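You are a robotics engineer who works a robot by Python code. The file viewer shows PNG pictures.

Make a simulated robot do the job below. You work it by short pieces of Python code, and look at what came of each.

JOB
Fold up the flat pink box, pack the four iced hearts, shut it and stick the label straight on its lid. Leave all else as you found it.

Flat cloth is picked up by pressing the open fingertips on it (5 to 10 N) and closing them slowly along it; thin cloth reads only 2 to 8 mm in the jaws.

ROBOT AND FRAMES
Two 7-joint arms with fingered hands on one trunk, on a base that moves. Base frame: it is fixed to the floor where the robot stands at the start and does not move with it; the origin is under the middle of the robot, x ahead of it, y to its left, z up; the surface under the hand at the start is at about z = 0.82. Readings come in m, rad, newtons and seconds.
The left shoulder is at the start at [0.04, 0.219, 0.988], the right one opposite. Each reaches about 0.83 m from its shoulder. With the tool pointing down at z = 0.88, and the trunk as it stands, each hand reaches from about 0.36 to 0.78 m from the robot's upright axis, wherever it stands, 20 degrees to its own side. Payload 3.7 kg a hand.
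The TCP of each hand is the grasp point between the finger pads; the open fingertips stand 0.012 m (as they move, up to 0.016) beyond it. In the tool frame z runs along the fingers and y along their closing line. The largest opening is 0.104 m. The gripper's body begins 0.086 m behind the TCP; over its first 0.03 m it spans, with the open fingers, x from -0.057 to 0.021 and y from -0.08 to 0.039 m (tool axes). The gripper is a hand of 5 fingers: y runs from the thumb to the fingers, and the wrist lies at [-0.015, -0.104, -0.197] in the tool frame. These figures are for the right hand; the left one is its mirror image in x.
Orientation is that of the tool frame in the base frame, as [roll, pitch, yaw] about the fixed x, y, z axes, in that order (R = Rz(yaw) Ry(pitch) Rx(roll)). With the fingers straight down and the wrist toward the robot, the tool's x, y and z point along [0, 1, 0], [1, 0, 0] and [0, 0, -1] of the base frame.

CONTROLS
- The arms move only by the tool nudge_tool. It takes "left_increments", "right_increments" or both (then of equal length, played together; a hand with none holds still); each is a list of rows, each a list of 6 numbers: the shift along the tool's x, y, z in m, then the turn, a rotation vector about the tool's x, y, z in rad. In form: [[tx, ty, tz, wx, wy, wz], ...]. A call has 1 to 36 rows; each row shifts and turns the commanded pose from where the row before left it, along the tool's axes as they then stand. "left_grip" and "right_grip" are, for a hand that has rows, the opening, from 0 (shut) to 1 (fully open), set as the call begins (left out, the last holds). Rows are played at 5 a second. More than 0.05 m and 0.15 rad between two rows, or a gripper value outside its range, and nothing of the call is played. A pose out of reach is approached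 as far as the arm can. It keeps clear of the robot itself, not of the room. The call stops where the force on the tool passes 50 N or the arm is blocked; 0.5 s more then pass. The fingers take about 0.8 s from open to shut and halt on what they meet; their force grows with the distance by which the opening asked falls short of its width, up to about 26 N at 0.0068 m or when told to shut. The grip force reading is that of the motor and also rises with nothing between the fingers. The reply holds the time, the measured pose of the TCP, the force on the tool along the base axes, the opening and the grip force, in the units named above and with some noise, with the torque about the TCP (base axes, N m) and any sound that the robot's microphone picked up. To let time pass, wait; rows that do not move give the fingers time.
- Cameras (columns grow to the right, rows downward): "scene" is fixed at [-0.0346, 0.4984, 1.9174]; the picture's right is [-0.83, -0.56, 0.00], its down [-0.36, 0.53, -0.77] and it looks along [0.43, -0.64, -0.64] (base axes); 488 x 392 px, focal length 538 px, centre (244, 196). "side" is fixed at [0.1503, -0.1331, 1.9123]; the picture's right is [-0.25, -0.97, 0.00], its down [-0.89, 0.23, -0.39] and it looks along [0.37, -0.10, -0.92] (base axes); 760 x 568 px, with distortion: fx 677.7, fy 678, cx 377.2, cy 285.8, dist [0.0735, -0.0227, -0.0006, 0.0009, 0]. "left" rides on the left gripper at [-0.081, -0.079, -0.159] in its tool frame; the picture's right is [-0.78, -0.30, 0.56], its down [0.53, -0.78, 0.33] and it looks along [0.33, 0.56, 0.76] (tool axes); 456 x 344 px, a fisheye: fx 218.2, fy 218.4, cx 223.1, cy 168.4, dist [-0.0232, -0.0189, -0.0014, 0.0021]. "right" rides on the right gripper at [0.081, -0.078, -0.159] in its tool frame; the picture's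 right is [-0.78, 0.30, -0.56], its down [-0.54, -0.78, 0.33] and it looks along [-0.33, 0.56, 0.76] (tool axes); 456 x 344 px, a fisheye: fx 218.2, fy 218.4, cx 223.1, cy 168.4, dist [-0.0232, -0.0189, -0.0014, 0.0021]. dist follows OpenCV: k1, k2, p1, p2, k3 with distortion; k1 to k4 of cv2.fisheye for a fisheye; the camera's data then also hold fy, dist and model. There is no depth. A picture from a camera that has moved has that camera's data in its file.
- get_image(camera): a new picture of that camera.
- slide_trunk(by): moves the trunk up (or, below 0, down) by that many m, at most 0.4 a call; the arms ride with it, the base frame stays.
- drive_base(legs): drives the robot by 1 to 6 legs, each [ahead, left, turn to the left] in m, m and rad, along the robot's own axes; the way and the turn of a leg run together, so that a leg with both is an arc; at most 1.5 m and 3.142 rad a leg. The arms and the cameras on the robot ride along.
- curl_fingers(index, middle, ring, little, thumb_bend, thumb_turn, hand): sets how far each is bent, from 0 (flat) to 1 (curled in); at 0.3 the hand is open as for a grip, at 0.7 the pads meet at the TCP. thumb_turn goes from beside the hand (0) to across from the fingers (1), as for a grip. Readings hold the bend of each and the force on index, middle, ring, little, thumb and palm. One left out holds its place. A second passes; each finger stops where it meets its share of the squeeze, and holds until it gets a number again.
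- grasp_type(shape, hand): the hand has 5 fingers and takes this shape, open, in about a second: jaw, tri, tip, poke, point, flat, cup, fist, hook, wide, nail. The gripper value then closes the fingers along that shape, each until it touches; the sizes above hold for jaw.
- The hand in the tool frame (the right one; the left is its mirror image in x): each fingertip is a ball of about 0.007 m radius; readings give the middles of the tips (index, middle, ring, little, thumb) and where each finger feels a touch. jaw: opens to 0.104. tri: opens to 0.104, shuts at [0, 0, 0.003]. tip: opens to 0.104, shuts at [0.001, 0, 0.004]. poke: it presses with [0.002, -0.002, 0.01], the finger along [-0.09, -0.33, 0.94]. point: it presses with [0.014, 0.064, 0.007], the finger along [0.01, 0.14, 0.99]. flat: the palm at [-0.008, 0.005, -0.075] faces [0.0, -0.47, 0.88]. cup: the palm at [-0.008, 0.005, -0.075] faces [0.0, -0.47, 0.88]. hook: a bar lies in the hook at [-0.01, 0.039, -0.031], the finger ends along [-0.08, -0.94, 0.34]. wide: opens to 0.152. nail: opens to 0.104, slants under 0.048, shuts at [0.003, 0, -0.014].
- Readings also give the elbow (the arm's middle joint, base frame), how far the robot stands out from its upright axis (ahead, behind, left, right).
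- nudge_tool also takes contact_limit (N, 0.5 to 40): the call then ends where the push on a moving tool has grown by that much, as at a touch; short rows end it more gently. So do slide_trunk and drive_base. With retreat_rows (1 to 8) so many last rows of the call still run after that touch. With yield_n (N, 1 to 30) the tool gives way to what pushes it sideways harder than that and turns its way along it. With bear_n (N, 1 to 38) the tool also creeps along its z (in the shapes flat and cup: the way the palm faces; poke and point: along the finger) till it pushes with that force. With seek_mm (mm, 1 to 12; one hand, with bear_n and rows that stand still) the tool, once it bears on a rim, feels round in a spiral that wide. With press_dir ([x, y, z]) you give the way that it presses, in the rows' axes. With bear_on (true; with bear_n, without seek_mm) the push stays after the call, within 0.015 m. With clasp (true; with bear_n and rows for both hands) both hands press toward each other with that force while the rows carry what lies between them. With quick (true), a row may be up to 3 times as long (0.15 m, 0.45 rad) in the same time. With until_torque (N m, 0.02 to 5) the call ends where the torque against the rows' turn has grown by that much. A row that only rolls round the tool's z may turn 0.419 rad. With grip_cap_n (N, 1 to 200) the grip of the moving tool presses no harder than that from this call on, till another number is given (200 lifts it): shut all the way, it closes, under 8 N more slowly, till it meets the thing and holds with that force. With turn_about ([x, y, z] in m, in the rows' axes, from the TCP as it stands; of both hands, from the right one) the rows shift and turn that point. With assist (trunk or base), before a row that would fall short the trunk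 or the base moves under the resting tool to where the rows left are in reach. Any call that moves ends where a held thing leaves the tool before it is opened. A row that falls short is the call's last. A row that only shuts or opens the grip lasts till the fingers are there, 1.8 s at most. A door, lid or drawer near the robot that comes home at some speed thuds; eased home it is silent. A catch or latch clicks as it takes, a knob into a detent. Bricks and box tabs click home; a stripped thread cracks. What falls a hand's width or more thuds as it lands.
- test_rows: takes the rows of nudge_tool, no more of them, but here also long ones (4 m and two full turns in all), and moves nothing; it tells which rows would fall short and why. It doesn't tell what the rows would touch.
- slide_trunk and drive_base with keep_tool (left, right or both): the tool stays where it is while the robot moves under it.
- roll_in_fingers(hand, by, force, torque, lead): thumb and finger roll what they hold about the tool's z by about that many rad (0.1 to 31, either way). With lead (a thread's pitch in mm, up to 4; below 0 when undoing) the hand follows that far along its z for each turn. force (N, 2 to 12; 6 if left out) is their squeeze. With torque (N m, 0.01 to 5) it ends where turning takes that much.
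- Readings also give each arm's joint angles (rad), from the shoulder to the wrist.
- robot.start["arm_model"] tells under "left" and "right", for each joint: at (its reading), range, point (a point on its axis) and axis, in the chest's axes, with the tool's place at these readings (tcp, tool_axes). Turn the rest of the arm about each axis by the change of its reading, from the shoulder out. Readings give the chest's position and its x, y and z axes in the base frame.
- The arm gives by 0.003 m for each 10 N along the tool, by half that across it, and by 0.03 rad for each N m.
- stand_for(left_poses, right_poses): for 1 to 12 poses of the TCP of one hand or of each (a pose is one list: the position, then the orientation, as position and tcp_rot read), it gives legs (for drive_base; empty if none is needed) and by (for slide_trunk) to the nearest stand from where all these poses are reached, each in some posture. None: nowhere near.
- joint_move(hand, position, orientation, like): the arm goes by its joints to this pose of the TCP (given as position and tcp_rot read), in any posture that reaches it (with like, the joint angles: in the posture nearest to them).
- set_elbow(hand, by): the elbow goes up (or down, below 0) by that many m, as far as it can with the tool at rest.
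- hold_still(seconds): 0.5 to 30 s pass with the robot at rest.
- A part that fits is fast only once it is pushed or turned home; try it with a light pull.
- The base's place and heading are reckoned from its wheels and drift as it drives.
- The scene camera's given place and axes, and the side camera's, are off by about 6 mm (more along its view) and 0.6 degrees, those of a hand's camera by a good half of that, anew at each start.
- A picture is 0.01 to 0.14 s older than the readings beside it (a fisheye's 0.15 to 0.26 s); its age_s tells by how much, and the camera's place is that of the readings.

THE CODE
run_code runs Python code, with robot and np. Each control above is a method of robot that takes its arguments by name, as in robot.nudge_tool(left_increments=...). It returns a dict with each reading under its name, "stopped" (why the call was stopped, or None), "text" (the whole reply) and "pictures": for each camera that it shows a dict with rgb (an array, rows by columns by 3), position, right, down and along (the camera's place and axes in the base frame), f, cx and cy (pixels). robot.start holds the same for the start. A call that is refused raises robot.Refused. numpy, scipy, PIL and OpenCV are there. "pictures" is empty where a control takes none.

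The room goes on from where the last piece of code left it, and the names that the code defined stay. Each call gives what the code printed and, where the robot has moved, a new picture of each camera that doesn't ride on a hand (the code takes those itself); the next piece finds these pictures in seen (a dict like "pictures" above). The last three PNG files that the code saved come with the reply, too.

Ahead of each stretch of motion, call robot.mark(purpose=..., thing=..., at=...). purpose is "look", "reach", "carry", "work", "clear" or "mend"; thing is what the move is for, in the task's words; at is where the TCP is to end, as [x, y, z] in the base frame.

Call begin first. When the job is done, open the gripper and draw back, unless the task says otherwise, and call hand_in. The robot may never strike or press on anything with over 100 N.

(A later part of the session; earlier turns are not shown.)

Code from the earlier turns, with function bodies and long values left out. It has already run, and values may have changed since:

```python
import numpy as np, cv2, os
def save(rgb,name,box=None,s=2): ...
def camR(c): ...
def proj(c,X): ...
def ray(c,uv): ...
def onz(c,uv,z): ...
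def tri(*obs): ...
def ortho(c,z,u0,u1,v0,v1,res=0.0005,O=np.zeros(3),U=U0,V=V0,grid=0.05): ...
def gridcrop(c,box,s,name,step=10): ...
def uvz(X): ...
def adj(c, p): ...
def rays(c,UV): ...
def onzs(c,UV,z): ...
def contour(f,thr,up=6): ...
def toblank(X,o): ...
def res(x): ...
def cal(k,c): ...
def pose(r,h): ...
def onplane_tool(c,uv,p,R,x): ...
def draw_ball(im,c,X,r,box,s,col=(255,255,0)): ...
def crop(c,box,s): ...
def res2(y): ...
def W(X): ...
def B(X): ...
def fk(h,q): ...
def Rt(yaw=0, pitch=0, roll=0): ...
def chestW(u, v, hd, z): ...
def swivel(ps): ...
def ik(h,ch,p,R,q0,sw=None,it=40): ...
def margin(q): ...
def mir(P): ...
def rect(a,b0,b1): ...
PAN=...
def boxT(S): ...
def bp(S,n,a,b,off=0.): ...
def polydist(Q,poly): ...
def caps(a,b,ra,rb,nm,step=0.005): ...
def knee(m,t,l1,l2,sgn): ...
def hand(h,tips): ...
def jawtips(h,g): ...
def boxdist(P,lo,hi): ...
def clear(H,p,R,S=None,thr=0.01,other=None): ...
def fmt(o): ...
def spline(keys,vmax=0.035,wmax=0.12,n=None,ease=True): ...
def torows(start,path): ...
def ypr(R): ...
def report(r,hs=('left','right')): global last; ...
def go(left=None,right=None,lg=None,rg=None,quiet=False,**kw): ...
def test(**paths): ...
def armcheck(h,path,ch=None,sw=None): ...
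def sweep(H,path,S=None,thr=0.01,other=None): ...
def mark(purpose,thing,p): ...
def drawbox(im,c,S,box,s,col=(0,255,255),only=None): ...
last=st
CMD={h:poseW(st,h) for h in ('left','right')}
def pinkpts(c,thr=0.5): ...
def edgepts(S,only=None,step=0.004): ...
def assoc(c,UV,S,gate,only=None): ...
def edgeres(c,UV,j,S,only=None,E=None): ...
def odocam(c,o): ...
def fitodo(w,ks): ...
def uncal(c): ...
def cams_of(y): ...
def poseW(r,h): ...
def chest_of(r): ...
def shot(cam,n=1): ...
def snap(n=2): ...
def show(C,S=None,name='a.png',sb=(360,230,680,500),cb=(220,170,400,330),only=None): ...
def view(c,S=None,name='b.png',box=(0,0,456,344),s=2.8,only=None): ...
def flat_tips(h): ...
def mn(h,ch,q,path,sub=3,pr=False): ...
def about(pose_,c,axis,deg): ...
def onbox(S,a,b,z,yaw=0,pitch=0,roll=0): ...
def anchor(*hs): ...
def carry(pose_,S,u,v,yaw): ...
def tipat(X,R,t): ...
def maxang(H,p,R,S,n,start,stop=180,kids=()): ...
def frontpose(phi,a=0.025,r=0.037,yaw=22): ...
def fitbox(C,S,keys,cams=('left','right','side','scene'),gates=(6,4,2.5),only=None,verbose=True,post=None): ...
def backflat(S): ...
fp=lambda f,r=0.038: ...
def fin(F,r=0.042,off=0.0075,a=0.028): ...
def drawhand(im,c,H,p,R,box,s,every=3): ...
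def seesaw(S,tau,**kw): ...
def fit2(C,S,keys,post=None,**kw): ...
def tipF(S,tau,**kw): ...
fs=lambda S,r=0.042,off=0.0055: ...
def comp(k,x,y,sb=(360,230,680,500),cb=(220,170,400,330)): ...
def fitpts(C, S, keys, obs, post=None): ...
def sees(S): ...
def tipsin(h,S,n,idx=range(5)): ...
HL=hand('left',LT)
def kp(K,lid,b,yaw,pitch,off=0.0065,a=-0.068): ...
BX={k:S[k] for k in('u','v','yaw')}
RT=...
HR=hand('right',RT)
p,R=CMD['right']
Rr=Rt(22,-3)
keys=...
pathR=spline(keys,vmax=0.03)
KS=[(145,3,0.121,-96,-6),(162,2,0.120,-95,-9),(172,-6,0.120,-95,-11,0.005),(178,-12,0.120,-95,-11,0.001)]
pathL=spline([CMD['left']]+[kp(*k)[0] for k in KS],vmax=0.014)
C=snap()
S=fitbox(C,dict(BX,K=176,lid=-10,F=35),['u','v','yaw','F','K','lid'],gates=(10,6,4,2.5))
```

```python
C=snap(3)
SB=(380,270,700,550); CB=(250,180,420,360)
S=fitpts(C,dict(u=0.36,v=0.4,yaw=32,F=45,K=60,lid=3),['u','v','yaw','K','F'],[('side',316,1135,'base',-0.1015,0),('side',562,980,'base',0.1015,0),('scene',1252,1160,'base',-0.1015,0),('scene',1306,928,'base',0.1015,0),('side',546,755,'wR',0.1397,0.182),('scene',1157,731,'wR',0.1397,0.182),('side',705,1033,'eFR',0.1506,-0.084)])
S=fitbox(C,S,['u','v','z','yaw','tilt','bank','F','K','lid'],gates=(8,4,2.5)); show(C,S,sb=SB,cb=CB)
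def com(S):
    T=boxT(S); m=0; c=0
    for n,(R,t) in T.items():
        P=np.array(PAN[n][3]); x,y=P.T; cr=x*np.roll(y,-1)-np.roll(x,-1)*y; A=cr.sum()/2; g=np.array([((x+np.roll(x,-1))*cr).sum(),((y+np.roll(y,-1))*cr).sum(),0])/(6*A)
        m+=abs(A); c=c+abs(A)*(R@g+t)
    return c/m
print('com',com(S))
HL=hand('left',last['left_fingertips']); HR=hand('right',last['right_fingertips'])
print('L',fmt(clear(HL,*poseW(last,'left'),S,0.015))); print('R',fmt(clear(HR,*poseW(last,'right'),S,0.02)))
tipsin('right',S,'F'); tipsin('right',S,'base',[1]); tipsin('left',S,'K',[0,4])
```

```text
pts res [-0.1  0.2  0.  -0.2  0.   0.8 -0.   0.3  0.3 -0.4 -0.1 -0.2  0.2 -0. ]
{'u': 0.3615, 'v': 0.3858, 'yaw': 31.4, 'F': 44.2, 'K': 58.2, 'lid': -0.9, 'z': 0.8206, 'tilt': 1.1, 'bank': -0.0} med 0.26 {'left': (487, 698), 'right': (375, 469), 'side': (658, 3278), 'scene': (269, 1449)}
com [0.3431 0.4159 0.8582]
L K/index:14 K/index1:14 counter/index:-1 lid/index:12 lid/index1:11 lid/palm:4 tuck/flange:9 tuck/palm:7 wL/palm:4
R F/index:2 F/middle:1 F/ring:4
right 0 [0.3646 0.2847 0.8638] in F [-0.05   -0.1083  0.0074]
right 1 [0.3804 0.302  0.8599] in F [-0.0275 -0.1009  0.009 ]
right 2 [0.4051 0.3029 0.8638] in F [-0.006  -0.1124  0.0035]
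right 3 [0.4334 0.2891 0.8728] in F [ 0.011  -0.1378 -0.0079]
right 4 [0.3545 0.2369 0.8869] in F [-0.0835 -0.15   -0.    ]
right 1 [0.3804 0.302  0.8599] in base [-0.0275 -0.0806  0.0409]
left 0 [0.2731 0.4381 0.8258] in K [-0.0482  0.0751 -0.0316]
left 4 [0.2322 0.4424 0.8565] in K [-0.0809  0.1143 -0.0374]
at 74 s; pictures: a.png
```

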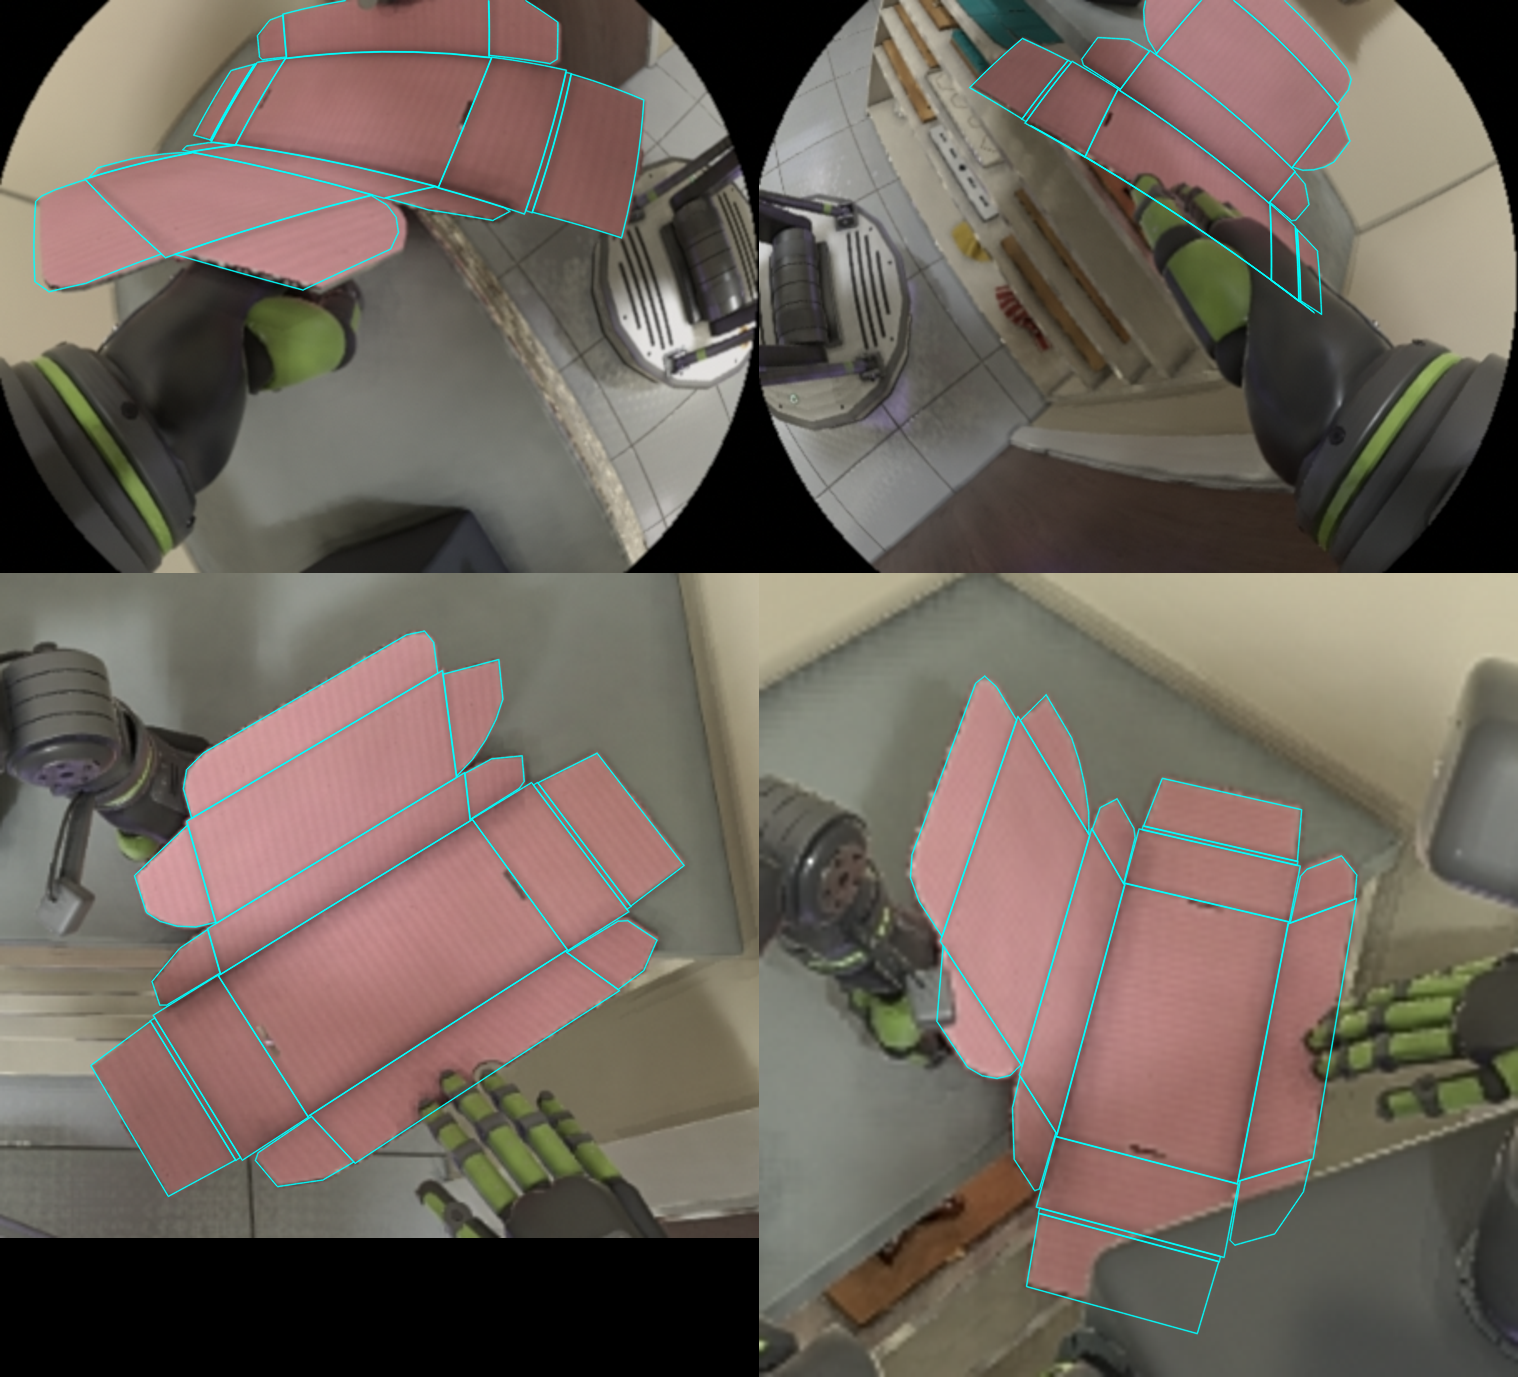

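```python
BX={k:S[k] for k in('u','v','yaw','F','K','lid')}; anchor('left','right')
RT=np.array(last['right_fingertips']); HR=hand('right',RT)
p,R=CMD['right']; Rr=Rt(21,-6)
keys=[(p,R),(p+[0,0,0.016],R),tipat(bp(BX,'base',0.02,-0.03,0.052),Rt(22,-4),RT[1]),tipat(bp(BX,'base',0.052,0.012,0.024),Rr,RT[1]),tipat(bp(BX,'base',0.055,0.016,0.005),Rr,RT[1])]
pathR=spline(keys,vmax=0.022); sweep(HR,pathR,BX,0.02); armcheck('right',pathR); print(pathR[-1][0]+Rr@RT[1])
```

```text
clear(9 rows): F/index:13@0 F/middle:10@0 F/ring:14@0 F/thumb1:20@8 base/index:2@8 base/little:13@8 base/middle:-3@8 base/ring:2@8 counter/index:4@8 counter/little:15@8 counter/middle:-1@8 counter/ring:4@8 oR/little:17@8
right ik err 0.000 margin 0.14 elbow u max 0.473 [ 0.26  0.58 -0.13  1.96  0.87 -1.56 -0.3 ]
[0.4001 0.4281 0.8255]
at 74 s; pictures: none, as the robot has not moved
```

```python
mark('mend','flat pink box',pathR[-1][0])
r=go(right=pathR,quiet=True)
r=go(right=[CMD['right']]*4,bear_n=11,bear_on=True,press_dir=[0,0,1])
C=snap(); S=fitbox(C,BX,['u','v','yaw','F','K','lid'],gates=(8,4,2.5)); show(C,S,sb=SB,cb=CB); tipsin('right',S,'base',[1])
```

```text
t=75.9 stopped=None
  right p [0.4271 0.3255 0.8185] ypr [21.1 -5.6 -0.1] dcmd [-1.7  1.5  2.5] F [ 1.  -0.3  1.1] w 0.0001 ff [0.1, 1.4, 0.0, 0.0, 0.1, 0.0] elb [0.454 0.001 0.882] m0.39 sw32
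  > right_touch: [-, [-0.0118, 0.1072, -0.0138], -, -, -] | right joints allow a turn about the tool's z of: [1.92, -3.142]
t=77.2 stopped=None
  left p [0.1885 0.4559 0.832 ] ypr [-95.  -11.4  -0.1] dcmd [-2.2 -1.1  1.5] F [-0.4  1.1 -0.2] w 0.0365 ff [0.0, 0.0, 0.1, 0.1, 0.0, 0.1] elb [-0.161  0.415  1.07 ] m0.86 sw83
  right p [0.4277 0.3255 0.8127] ypr [21.2 -4.4  0.3] dcmd [-1.2  1.5 -3.3] F [-0.1 -3.   6.8] w 0.0001 ff [0.1, 6.8, 0.0, 0.0, 0.0, 0.1] elb [ 0.451 -0.008  0.881] m0.43 sw32
  > right_touch: [-, [-0.0099, 0.1096, -0.0176], -, -, -] | right joints allow a turn about the tool's z of: [1.92, -3.142]
{'u': 0.3618, 'v': 0.3871, 'yaw': 32.1, 'F': 43.7, 'K': 59.1, 'lid': -1.2} med 0.31 {'left': (495, 688), 'right': (448, 665), 'side': (611, 3255), 'scene': (233, 1381)}
right 1 [0.3985 0.4308 0.8261] in base [0.0543 0.0175 0.0055]
at 77 s; pictures: scene, side, a.png
```

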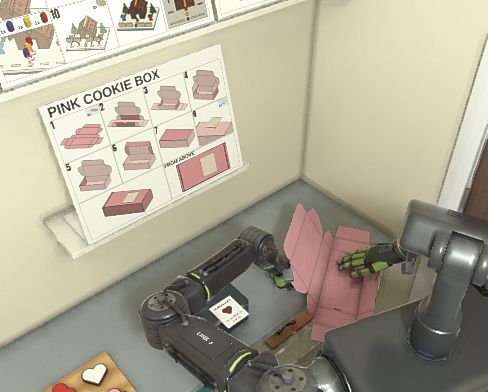

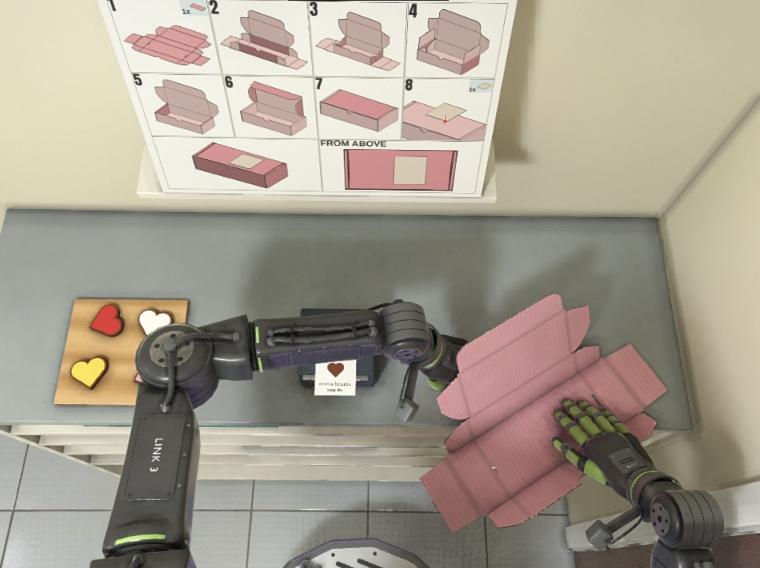

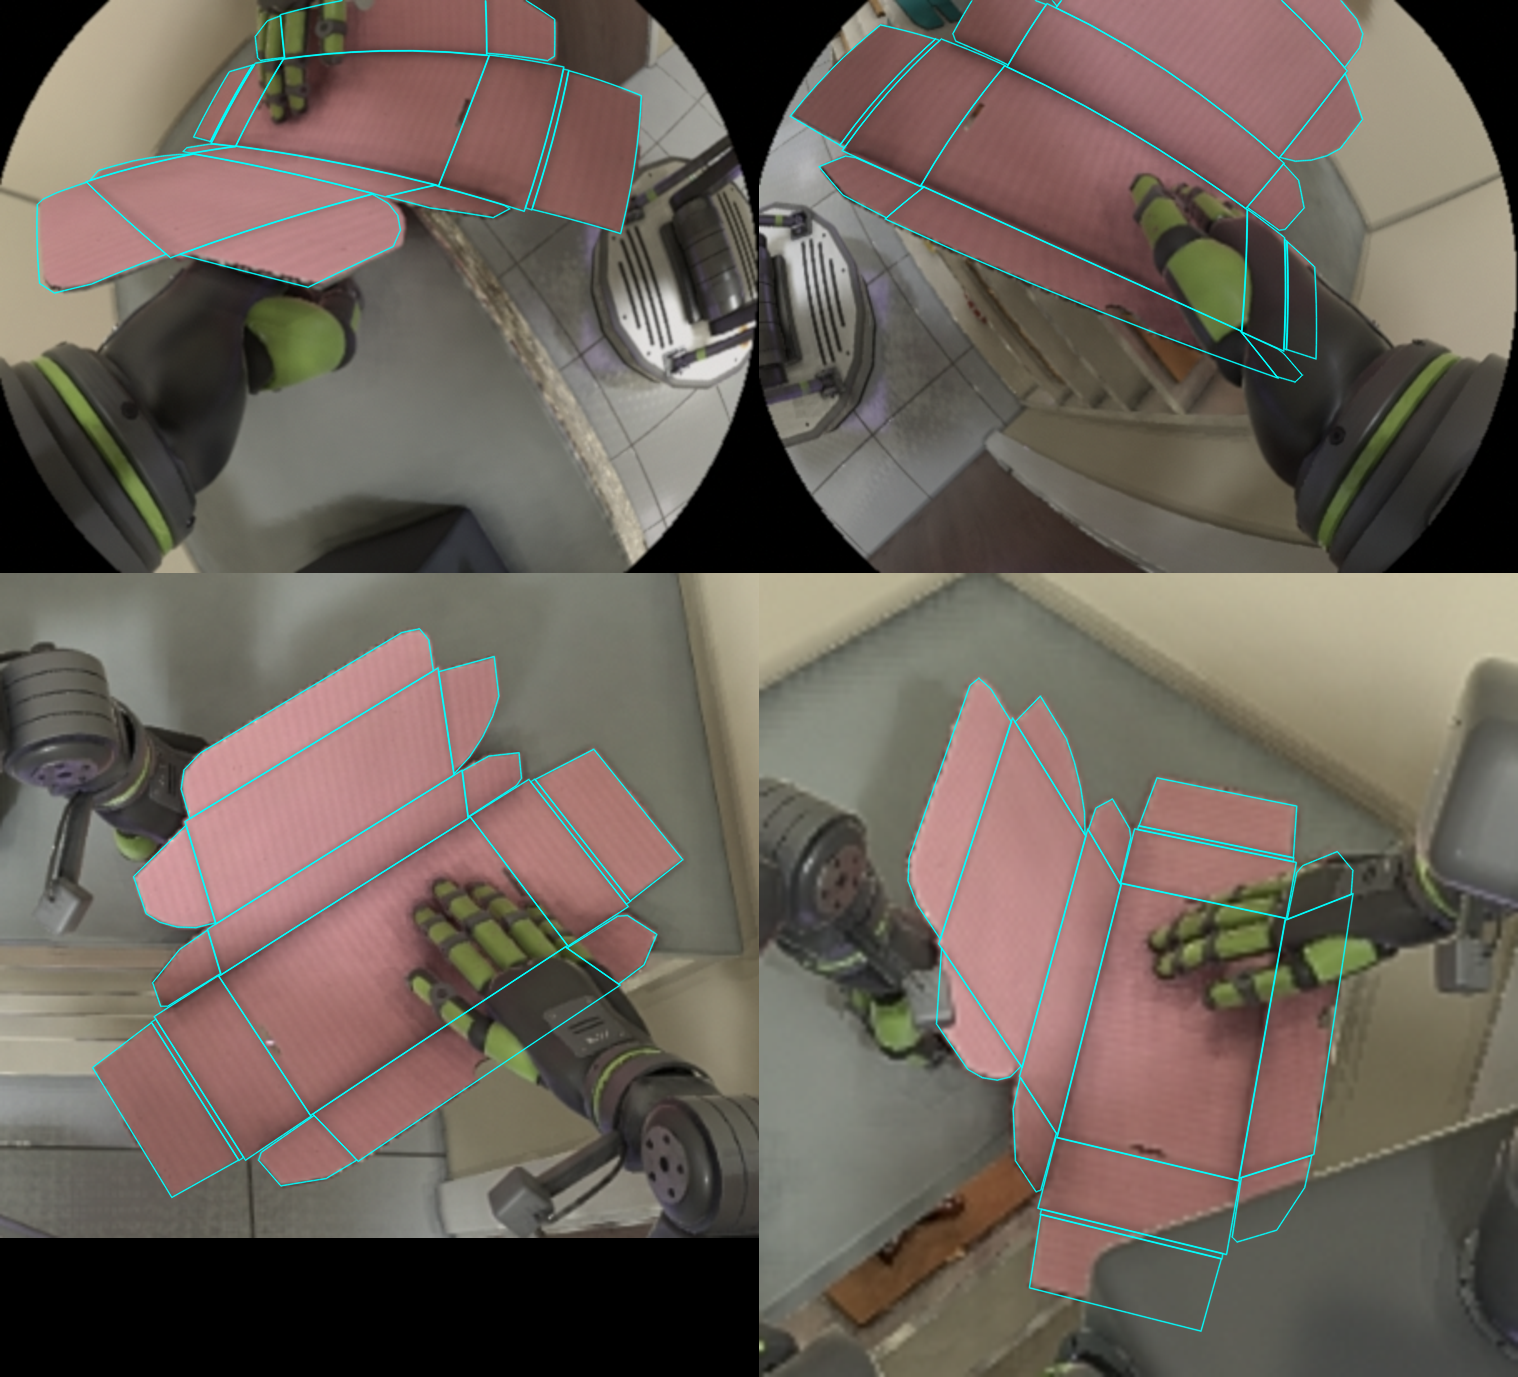

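```python
BX={k:S[k] for k in('u','v','yaw','F','K','lid')}; B0=dict(BX); anchor('left','right')
LT=np.array(last['left_fingertips']); LI=LT[0].copy(); HL=hand('left',LT)
d=np.array([-0.018,0.092,0]); B1=dict(BX,u=BX['u']+d[0],v=BX['v']+d[1])
tgt=tipat(bp(B1,'lid',-0.075,0.14,-0.032),Rt(-72,5),LI)
p,R=CMD['left']
pathL=spline([(p,R),(p+[-0.018,0.03,0.008],Rt(-90,-7)),tgt],vmax=0.022)
p,R=CMD['right']; pathR=[(p,R)]+spline([(p,R),(p+d*0.15+[0,0,-0.002],R),(p+d+[0,0,-0.002],R)],vmax=0.013)
N=len(pathR); pathL+=[pathL[-1]]*(N-len(pathL))
for i in range(N):
    Si=dict(BX,u=BX['u']+pathR[i][0][0]-p[0],v=BX['v']+pathR[i][0][1]-p[1]); print(i,fmt(clear(HL,*pathL[i],Si,0.012)))
sweep(HR,pathR,None,0.0); armcheck('left',pathL); armcheck('right',pathR)
```

```text
0 counter/index:5 lid/palm:11 wL/palm:11
1 
2 
3 
4 
5 
6 
7 
8 
9 wL/index1:10 wL/palm:10
clear(10 rows): counter/index:-3@2 counter/middle:-8@2 counter/ring:-3@2
left ik err 0.000 margin 0.84 elbow u max -0.167 [ 1.23  0.76 -1.41  1.67  1.34 -0.78 -0.03]
right ik err 0.000 margin 0.42 elbow u max 0.452 [ 0.53  0.44 -0.33  1.65  0.77 -1.48 -0.31]
at 77 s; pictures: none, as the robot has not moved
```

```python
print(BX)
print(len(pathL),len(pathR),d)
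print(pathR[-1][0], ypr(pathR[-1][1]), pathL[-1][0], ypr(pathL[-1][1]))
import inspect
```

```text
{'u': 0.3618, 'v': 0.3871, 'yaw': 32.1, 'F': 43.7, 'K': 59.1, 'lid': -1.2}
10 10 [-0.018  0.092  0.   ]
[0.4097 0.4179 0.8087] [21.1124 -5.6396  0.242 ] [0.1327 0.5308 0.86  ] [-72.   5.  -0.]
at 77 s; pictures: none, as the robot has not moved
```

```python
mark('mend','flat pink box',pathR[-1][0]); r=go(left=pathL,right=pathR)
C=snap(); S=fitbox(C,B1,['u','v','yaw','F','K','lid'],gates=(14,8,4,2.5)); show(C,S)
```

```text
t=80.3 stopped=None
  left p [0.132  0.5297 0.8599] ypr [-72.2   5.    0.2] dcmd [-0.7 -1.1 -0.1] F [-0.5  0.5 -0.4] w 0.0365 ff [0.0, 0.1, 0.0, 0.0, 0.0, 0.0] elb [-0.26   0.393  1.065] m0.84 sw83
  right p [0.4099 0.4182 0.8128] ypr [21.2 -3.5  0.5] dcmd [0.2 0.3 4.1] F [ 1.1 -4.1 11.2] w 0.0001 ff [0.1, 11.0, 0.0, 0.1, 0.0, 0.0] elb [0.436 0.078 0.894] m0.49 sw27
  > right_touch: [-, [-0.0109, 0.1062, -0.0149], -, -, -] | left joints allow a turn about the tool's z of: [2.618, -2.967] | right joints allow a turn about the tool's z of: [2.094, -2.094]
{'u': 0.3474, 'v': 0.4742, 'yaw': 35.4, 'F': 43.8, 'K': 58.6, 'lid': -1.5} med 0.33 {'left': (496, 544), 'right': (526, 812), 'side': (637, 3253), 'scene': (290, 1382)}
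at 80 s; pictures: scene, side, a.png
```

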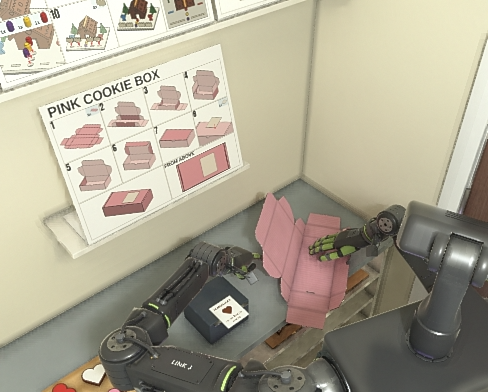

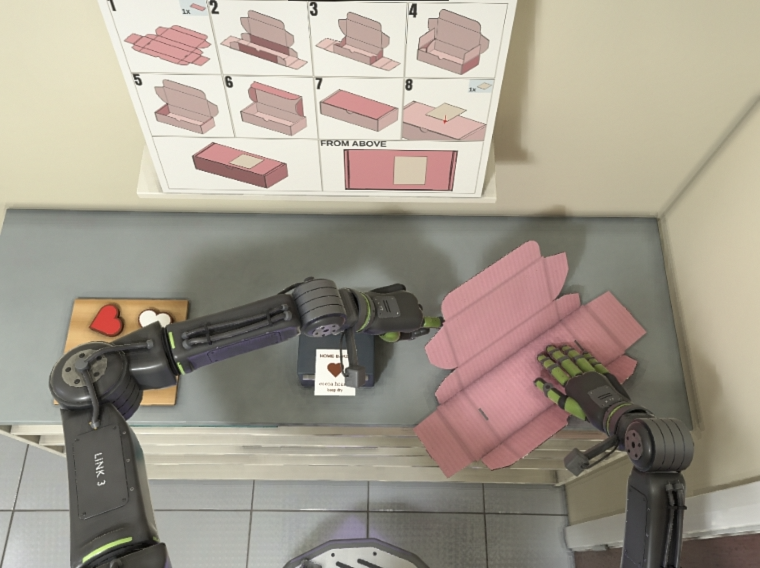

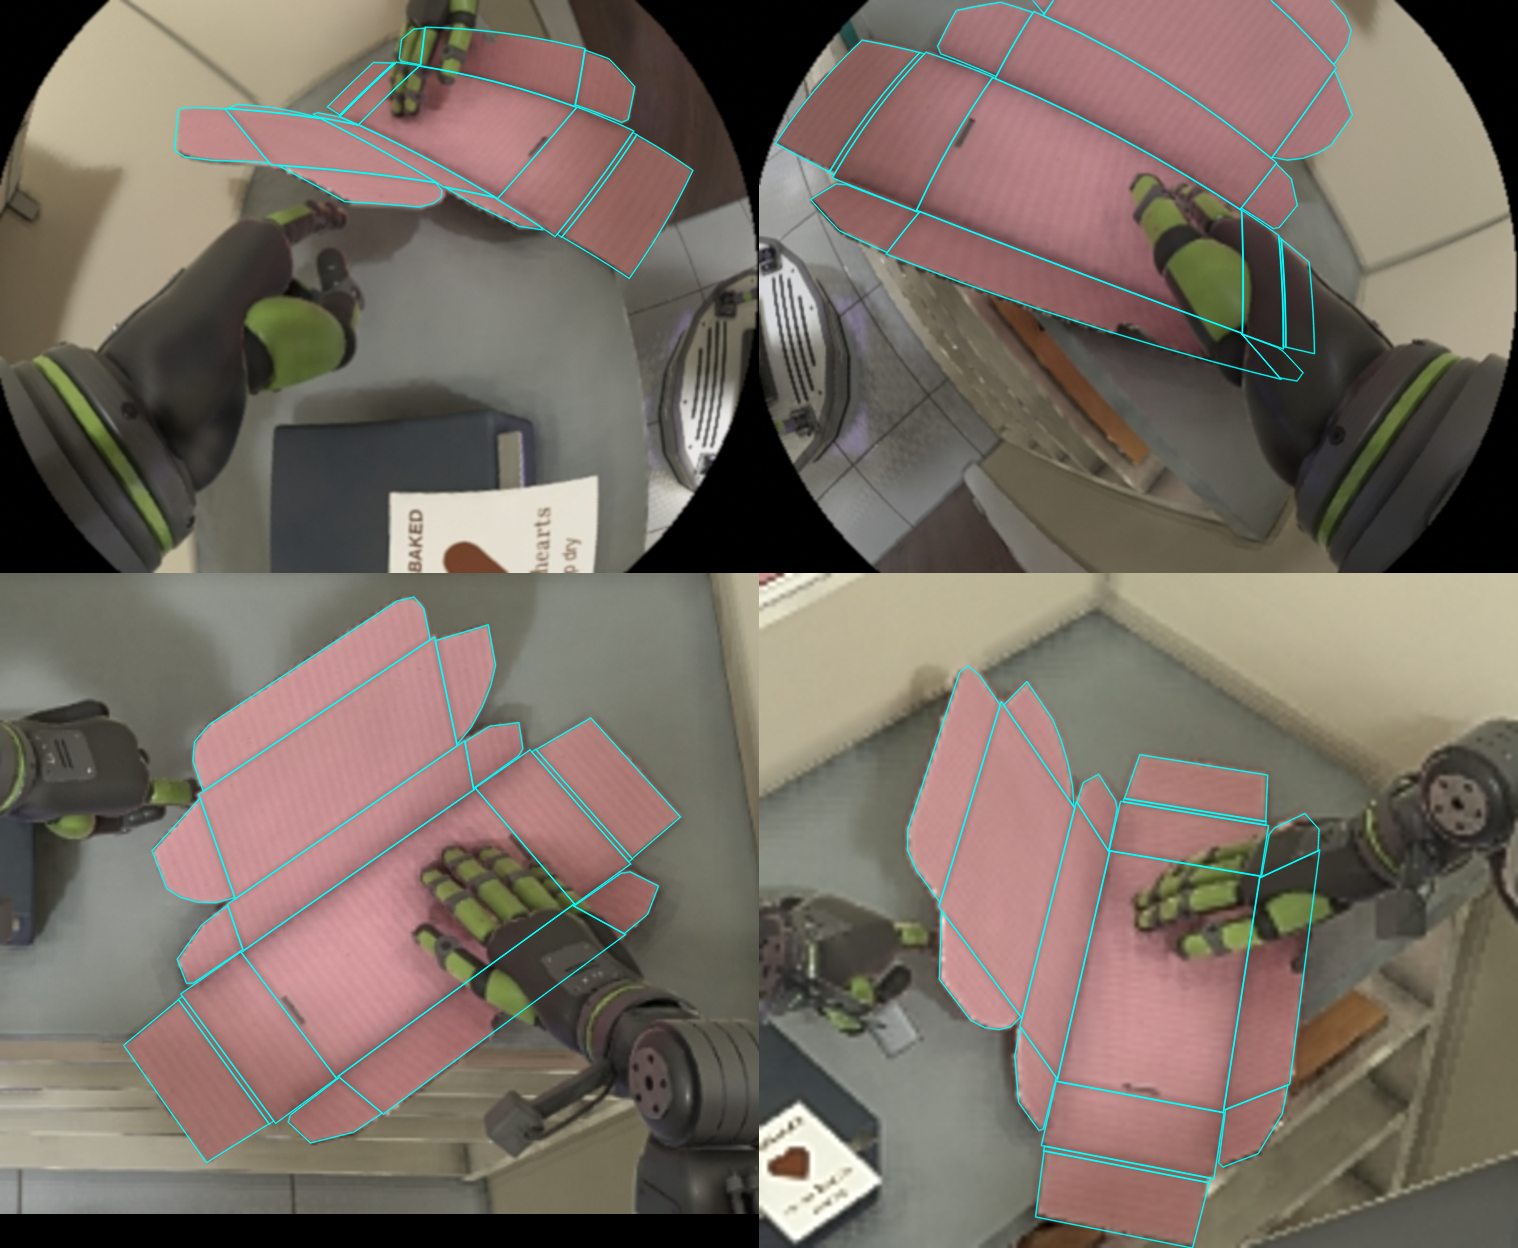

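```python
BX=S
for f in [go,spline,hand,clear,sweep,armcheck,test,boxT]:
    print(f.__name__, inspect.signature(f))
print(RT, LI)
print(type(HR), len(HR)); print(HR)
print(last['right_fingertips'], last['left_fingertips'])
print([k for k in last.keys()])
tipsin('right',BX,'base',[0,1,2,3,4])
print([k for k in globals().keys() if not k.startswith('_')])
```

```text
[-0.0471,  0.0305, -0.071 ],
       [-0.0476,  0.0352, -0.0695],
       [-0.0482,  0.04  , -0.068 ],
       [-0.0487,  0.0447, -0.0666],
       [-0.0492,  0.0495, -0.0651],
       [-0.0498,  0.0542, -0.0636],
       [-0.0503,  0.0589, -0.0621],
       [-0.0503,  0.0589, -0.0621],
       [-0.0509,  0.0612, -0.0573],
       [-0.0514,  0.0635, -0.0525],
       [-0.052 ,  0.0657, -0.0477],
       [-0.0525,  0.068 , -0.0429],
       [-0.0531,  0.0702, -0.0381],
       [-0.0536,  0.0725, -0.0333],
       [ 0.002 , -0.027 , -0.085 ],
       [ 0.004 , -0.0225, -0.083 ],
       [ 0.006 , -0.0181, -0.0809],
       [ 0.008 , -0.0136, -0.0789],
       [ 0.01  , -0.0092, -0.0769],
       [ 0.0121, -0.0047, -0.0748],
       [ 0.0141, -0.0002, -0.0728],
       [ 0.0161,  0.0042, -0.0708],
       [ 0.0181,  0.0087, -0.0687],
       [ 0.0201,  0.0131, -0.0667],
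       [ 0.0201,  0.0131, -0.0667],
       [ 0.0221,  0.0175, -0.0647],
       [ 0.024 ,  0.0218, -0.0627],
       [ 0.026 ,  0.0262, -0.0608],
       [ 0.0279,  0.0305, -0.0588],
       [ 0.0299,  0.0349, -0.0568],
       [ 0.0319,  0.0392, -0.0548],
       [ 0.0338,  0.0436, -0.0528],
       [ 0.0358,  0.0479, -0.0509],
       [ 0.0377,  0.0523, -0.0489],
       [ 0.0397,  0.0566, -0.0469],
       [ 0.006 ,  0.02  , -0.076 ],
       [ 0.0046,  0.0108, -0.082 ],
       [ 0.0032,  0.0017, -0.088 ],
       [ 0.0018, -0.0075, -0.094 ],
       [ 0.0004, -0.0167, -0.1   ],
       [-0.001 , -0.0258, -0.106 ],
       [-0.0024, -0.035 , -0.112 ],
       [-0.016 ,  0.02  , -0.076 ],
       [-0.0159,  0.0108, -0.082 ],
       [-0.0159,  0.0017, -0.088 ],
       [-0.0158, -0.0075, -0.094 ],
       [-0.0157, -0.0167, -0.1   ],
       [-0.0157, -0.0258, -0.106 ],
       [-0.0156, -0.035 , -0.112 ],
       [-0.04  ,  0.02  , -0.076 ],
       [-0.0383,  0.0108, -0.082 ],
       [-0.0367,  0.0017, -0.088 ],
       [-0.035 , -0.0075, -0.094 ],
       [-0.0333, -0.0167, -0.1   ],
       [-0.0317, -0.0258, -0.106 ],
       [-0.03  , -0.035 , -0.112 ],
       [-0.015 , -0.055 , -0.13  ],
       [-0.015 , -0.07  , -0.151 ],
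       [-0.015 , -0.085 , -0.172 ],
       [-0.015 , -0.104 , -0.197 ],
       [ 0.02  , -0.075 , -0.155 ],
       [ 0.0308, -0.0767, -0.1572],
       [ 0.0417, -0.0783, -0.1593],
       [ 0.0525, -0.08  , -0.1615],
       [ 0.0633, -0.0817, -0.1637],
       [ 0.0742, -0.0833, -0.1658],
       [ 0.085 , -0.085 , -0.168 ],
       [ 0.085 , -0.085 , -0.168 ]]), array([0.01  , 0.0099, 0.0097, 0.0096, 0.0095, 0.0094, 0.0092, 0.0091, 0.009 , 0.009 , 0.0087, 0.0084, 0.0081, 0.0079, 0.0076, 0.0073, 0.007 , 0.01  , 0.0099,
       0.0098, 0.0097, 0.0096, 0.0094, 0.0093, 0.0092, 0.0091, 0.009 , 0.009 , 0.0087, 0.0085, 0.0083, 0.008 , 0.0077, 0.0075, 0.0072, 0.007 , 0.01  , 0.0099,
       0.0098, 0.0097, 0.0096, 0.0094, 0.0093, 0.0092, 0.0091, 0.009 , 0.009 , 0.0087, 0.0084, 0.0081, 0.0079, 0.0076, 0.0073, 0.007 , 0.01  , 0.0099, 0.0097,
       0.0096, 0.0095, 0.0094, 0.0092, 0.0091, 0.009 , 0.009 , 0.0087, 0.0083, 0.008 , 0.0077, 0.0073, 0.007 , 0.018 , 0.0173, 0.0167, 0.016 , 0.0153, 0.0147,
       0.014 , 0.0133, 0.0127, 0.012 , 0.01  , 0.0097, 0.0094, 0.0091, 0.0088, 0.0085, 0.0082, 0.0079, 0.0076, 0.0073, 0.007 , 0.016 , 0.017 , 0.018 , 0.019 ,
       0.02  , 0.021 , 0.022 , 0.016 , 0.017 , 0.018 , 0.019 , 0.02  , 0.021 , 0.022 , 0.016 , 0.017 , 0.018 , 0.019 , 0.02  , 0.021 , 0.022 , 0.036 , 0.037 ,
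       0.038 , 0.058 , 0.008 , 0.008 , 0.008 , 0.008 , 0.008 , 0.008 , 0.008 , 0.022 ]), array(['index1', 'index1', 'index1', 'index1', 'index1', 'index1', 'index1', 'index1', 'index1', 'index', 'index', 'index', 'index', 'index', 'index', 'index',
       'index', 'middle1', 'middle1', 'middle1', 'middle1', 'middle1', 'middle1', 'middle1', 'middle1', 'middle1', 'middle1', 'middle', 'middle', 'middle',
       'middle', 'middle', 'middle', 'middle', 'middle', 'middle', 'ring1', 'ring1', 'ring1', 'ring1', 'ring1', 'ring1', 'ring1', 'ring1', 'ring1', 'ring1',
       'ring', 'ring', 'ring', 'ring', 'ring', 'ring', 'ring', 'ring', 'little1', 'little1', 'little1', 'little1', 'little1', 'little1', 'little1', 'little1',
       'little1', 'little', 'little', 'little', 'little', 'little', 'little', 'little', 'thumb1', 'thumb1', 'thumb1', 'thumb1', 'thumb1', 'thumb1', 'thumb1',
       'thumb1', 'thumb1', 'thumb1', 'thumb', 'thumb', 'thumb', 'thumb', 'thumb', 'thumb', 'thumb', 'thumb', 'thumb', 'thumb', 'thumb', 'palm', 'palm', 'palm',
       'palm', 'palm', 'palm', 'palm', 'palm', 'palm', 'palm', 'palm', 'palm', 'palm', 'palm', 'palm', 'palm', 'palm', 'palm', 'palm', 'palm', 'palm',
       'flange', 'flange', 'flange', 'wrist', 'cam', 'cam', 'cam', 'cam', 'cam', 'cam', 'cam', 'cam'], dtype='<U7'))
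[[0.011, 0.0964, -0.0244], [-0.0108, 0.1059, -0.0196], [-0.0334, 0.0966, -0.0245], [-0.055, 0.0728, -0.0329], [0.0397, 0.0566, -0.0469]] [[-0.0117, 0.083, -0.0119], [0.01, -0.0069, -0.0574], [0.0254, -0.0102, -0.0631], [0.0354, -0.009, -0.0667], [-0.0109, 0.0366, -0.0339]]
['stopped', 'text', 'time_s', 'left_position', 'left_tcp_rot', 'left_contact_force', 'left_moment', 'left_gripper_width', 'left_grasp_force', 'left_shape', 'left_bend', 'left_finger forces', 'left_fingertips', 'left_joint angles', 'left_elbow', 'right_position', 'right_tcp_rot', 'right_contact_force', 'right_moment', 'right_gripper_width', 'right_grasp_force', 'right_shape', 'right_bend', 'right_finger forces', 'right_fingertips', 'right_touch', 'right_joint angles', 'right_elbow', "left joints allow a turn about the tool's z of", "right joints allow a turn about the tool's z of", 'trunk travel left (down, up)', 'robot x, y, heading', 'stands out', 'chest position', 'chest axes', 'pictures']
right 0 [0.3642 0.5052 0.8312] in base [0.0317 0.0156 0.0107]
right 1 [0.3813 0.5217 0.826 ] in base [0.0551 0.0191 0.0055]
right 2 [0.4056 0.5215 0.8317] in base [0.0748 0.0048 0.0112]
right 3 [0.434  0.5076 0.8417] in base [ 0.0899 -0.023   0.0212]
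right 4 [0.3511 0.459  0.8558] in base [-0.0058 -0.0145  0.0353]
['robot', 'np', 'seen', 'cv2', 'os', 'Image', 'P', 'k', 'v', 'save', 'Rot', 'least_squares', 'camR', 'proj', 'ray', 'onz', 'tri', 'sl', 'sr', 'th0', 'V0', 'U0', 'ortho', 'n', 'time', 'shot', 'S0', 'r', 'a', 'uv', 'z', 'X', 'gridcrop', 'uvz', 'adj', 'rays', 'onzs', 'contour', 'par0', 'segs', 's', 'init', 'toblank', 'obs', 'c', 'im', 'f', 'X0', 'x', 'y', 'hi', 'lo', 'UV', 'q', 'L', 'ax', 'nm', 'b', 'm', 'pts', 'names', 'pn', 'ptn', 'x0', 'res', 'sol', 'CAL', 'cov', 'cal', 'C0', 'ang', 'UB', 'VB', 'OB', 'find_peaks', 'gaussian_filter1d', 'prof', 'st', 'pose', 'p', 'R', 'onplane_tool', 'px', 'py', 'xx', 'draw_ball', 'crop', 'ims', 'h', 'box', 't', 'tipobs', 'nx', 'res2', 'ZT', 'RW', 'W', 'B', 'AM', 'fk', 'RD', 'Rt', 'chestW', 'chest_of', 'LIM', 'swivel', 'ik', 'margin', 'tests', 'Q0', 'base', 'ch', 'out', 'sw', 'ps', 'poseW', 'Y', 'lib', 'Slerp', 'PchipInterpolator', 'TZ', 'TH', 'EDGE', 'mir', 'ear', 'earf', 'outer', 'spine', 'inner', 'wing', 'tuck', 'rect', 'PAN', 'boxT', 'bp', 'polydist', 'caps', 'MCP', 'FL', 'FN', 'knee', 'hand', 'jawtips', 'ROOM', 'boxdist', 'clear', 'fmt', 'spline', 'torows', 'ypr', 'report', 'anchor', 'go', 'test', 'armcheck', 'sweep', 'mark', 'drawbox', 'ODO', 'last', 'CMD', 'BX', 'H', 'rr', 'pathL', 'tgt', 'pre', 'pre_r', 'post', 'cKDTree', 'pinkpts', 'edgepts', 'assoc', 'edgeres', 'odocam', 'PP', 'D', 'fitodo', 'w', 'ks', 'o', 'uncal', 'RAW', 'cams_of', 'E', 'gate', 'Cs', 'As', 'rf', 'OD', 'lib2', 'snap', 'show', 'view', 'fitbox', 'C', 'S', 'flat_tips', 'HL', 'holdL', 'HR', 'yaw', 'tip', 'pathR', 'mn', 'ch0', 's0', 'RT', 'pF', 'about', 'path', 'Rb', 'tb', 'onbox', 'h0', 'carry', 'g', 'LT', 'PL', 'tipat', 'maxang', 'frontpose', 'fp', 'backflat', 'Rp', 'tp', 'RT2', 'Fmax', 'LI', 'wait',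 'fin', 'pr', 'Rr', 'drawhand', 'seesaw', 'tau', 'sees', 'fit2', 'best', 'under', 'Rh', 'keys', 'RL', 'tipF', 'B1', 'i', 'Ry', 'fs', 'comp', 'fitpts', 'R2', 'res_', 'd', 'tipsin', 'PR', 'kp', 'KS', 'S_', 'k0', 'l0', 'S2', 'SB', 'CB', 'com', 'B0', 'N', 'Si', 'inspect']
at 80 s; pictures: none, as the robot has not moved
```

```python
print(type(RT), np.array(RT) if np.size(RT)<20 else '')
RM=np.array([-.0100,.1050,-.0185])
RTn=np.array(last['right_fingertips']); HR=hand('right',RTn); HL=hand('left',np.array(last['left_fingertips']))
def pdist(H,p,R,S,n):
    X=p+H[0]@R.T; Rp,tp=boxT(S)[n]; Y=(X-tp)@Rp
    return Y
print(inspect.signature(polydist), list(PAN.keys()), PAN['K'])
for yaw in (20,35,55,70):
  for pit in (-4,4,10):
    pr=tipat(bp(BX,'base',-0.045,-0.03,0.0075),Rt(yaw,pit),RM)
    c0=clear(HR,*pr,BX,thr=0.004)
    out=[]
    for lid in (0,-10,-20,-30,-40):
        c=clear(HR,*pr,dict(BX,K=162,lid=lid),thr=0.002); out.append({k:v for k,v in c.items() if k in('lid','tuck','K','wL','wR')} if isinstance(c,dict) else c)
    print(yaw,pit,fmt(c0),'|',[fmt(o) for o in out])
```

```text
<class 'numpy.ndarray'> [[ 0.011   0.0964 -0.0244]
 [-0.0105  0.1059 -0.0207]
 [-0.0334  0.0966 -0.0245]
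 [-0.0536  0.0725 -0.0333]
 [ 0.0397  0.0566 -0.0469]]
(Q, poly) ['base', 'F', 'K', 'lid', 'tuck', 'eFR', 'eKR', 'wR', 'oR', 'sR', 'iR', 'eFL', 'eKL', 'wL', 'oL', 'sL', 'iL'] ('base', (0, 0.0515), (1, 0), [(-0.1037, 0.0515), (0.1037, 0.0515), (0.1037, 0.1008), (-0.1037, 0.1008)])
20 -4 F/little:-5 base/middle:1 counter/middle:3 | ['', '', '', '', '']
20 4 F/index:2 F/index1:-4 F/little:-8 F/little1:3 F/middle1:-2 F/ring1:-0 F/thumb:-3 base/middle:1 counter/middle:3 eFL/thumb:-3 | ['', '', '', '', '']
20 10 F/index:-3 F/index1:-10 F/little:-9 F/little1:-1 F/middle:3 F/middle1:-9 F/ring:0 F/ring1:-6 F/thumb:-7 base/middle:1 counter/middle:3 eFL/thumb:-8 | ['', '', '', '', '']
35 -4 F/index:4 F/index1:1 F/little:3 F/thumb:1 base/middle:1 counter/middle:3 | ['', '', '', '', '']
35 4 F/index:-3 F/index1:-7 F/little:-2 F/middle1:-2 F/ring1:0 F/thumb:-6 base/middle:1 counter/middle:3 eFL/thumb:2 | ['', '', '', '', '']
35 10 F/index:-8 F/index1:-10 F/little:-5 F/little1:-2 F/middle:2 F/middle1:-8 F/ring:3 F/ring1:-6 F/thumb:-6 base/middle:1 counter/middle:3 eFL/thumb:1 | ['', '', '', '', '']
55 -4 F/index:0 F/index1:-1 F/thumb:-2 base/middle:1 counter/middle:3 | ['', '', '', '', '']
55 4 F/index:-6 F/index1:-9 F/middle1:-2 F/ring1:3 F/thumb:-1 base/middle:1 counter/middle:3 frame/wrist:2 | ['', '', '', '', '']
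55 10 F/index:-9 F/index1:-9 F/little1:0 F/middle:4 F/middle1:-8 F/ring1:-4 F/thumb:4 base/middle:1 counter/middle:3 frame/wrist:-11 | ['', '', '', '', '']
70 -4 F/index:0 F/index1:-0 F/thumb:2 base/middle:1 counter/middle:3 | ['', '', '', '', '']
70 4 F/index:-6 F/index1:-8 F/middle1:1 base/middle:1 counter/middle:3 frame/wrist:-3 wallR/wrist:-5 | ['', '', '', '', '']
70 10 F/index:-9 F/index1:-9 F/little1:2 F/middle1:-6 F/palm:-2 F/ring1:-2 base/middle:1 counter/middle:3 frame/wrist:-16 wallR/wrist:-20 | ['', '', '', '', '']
at 80 s; pictures: none, as the robot has not moved
```

```python
def only(c,ns): return {k:v for k,v in c.items() if (k[0] if isinstance(k,tuple) else k.split('/')[0]) in ns}
print(list(c0.items())[:2])
for yaw in (20,35,55):
  for pit in (-4,4):
    pr=tipat(bp(BX,'base',-0.045,-0.03,0.0075),Rt(yaw,pit),RM)
    print(yaw,pit)
    for lid in (0,-15,-25,-35,-45,-55):
        c=clear(HR,*pr,dict(BX,K=162,lid=lid),thr=0.002); print('   ',lid,fmt(only(c,('lid','tuck','K','wL','wR'))))
```

```text
[(('counter', 'middle'), np.float64(0.0027895718882136105)), (('wallR', 'wrist'), np.float64(-0.02034675010759985))]
20 -4
    0 lid/index:-9 lid/index1:-9 lid/little:-8 lid/little1:-0 lid/middle:-9 lid/middle1:-8 lid/ring:-9 lid/ring1:-4 lid/thumb:-2 tuck/index1:-3 tuck/little:0 tuck/little1:-0 tuck/middle1:-2 tuck/palm:-1 tuck/ring1:-2 tuck/thumb:-0 tuck/thumb1:-2 wL/thumb:-5
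    -15 tuck/palm:-8
    -25 
    -35 
    -45 
    -55 
20 4
    0 lid/index:-2 lid/index1:-7 lid/little:-8 lid/little1:-8 lid/middle:-6 lid/middle1:-9 lid/ring:-10 lid/ring1:-10 lid/thumb:-2 tuck/index1:-10 tuck/little:-8 tuck/little1:-11 tuck/middle1:-10 tuck/palm:-15 tuck/ring1:-9 tuck/thumb:-3 tuck/thumb1:-6 wL/thumb:-4
    -15 
    -25 
    -35 
    -45 
    -55 
35 -4
    0 lid/index:-7 lid/index1:-10 lid/little:-9 lid/middle:-8 lid/middle1:-8 lid/ring:-8 lid/ring1:-2 lid/thumb:-8 tuck/index1:-7 tuck/middle1:-3 tuck/palm:0 tuck/ring1:-1 tuck/thumb:-8 tuck/thumb1:-6 wL/thumb:-5
    -15 lid/little:1 lid/little1:1 lid/ring:2 lid/ring1:2 tuck/palm:-4
    -25 
    -35 
    -45 
    -55 
35 4
    0 lid/index:0 lid/index1:-4 lid/little:-9 lid/little1:-6 lid/middle:-6 lid/middle1:-8 lid/ring:-8 lid/ring1:-10 lid/thumb:0 tuck/index1:-7 tuck/little:1 tuck/little1:-9 tuck/middle1:-9 tuck/palm:-13 tuck/ring1:-10 tuck/thumb:-3 tuck/thumb1:-7
    -15 
    -25 
    -35 
    -45 
    -55 
55 -4
    0 lid/index:-5 lid/index1:-10 lid/little:-7 lid/middle:-9 lid/middle1:-8 lid/ring:-8 lid/ring1:1 lid/thumb:-2 tuck/index1:-8 tuck/middle1:-1 tuck/palm:0 tuck/thumb:-9 tuck/thumb1:-8
    -15 lid/little:-8 lid/little1:-8 lid/palm:1 lid/ring:-3 lid/ring1:-3 tuck/little1:-4 tuck/palm:-13 tuck/ring1:2
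    -25 
    -35 
    -45 
    -55 
55 4
    0 lid/index:1 lid/index1:-2 lid/little:-8 lid/little1:-2 lid/middle:-6 lid/middle1:-9 lid/ring:-8 lid/ring1:-8 tuck/index1:-7 tuck/little1:-4 tuck/middle1:-11 tuck/palm:-13 tuck/ring1:-8 tuck/thumb:-2 tuck/thumb1:-6
    -15 lid/little:0 lid/little1:0
    -25 
    -35 
    -45 
    -55
at 80 s; pictures: none, as the robot has not moved
```

```python
LI=np.array(last['left_fingertips'][0]); 
PRn=tipat(bp(BX,'base',-0.05,-0.022,0.0075),Rt(32,-3),RM)
print(fmt(clear(HR,*PRn,BX,thr=0.006)))
for K in (59,75,90,105,120,135,150,165):
    for yaw,pit in ((-72,5),(-80,5),(-90,0),(-80,-10),(-65,-5)):
        ps,S_=kp(K,0 if K<150 else -(K-145),0.093,yaw,pit,a=-0.055)
        c=clear(HL,*ps,S_,thr=0.006,other=(HR,*PRn))
        print(K,yaw,pit,ps[0].round(3),fmt(c))
```

```text
F/index1:5 F/thumb:4 base/middle:1 counter/middle:3
59 -72 5 [0.176 0.492 0.834] K/index:-4 lid/index:-9 lid/index1:-9 lid/middle1:3 lid/palm:5 lid/thumb:3 wL/index1:-9 wL/middle1:2 wL/palm:-18 wL/thumb:3
59 -80 5 [0.175 0.504 0.834] K/index:-3 lid/index:-9 lid/index1:-9 lid/palm:2 wL/index1:-7 wL/palm:-11
59 -90 0 [0.174 0.518 0.841] K/index:-3 lid/index:-8 lid/index1:-8 lid/palm:-6 wL/index1:-3 wL/palm:-8
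59 -80 -10 [0.173 0.503 0.855] K/index:-5 lid/index:-9 lid/index1:-5 lid/middle1:-4 lid/palm:-10 lid/thumb:-1 tuck/palm:-6 wL/index1:-3 wL/middle1:5 wL/palm:-12 wL/thumb:0 wL/thumb1:-11
59 -65 -5 [0.176 0.482 0.848] K/index:-5 lid/index:-8 lid/index1:-3 lid/middle1:-9 lid/palm:-7 lid/thumb:-6 wL/index1:2 wL/middle:3 wL/middle1:-9 wL/palm:-17 wL/thumb:-7 wL/thumb1:-9
75 -72 5 [0.182 0.484 0.84 ] K/index:-2 lid/index:-3 lid/index1:-3 wL/index1:-0 wL/palm:-0
75 -80 5 [0.18  0.496 0.84 ] K/index:-1 lid/index:-1 lid/index1:-0 wL/index1:6
75 -90 0 [0.18  0.51  0.847] K/index:-1 lid/index:-1 lid/index1:1
75 -80 -10 [0.178 0.495 0.862] K/index:-2 lid/index:-5 lid/index1:-5 lid/palm:-3 wL/index1:0 wL/palm:-3
75 -65 -5 [0.182 0.473 0.854] K/index:-3 lid/index:-8 lid/index1:-8 lid/palm:-3 lid/thumb:1 wL/index1:-9 wL/palm:-13 wL/thumb:1 wL/thumb1:1
90 -72 5 [0.188 0.476 0.843] K/index:-1 lid/index:0 lid/index1:5
90 -80 5 [0.187 0.487 0.843] K/index:-1 lid/index:1
90 -90 0 [0.186 0.501 0.85 ] K/index:-1 lid/index:1
90 -80 -10 [0.184 0.487 0.865] K/index:-1 lid/index:0 lid/index1:4
90 -65 -5 [0.188 0.465 0.857] K/index:-1 lid/index:-1 lid/index1:1 wL/index1:5 wL/palm:6
105 -72 5 [0.194 0.467 0.843] K/index:-1 lid/index:2
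105 -80 5 [0.193 0.478 0.843] K/index:-1 lid/index:2
105 -90 0 [0.192 0.492 0.85 ] K/index:-1 lid/index:2
105 -80 -10 [0.191 0.478 0.865] K/index:-1 lid/index:1
105 -65 -5 [0.194 0.456 0.858] K/index:-1 lid/index:1
120 -72 5 [0.2   0.458 0.841] K/index:-1 lid/index:2
120 -80 5 [0.199 0.469 0.841] K/index:-1 lid/index:2
120 -90 0 [0.198 0.484 0.848] K/index:-1 lid/index:2
120 -80 -10 [0.197 0.469 0.862] K/index:-1 lid/index:2
120 -65 -5 [0.201 0.447 0.855] K/index:-1 lid/index:2
135 -72 5 [0.206 0.45  0.835] K/index:-1 lid/index:2
135 -80 5 [0.205 0.461 0.835] K/index:-1 lid/index:2
135 -90 0 [0.204 0.476 0.843] K/index:-1 lid/index:2
135 -80 -10 [0.203 0.461 0.857] K/index:-1 lid/index:2
135 -65 -5 [0.206 0.439 0.85 ] K/index:-1 lid/index:2
150 -72 5 [0.21  0.444 0.828] K/index:-1 lid/index:2
150 -80 5 [0.209 0.455 0.828] K/index:-1 lid/index:2
150 -90 0 [0.209 0.469 0.835] K/index:-1 lid/index:2
150 -80 -10 [0.207 0.455 0.85 ] K/index:-1 lid/index:2
150 -65 -5 [0.211 0.433 0.842] K/index:-1 lid/index:2
165 -72 5 [0.214 0.439 0.818] K/index:-1 lid/index:2
165 -80 5 [0.213 0.45  0.818] K/index:-1 lid/index:2
165 -90 0 [0.212 0.465 0.826] K/index:-1 lid/index:2
165 -80 -10 [0.21 0.45 0.84] K/index:-1 lid/index:2
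165 -65 -5 [0.214 0.428 0.833] K/index:-1 lid/index:2
at 80 s; pictures: none, as the robot has not moved
```

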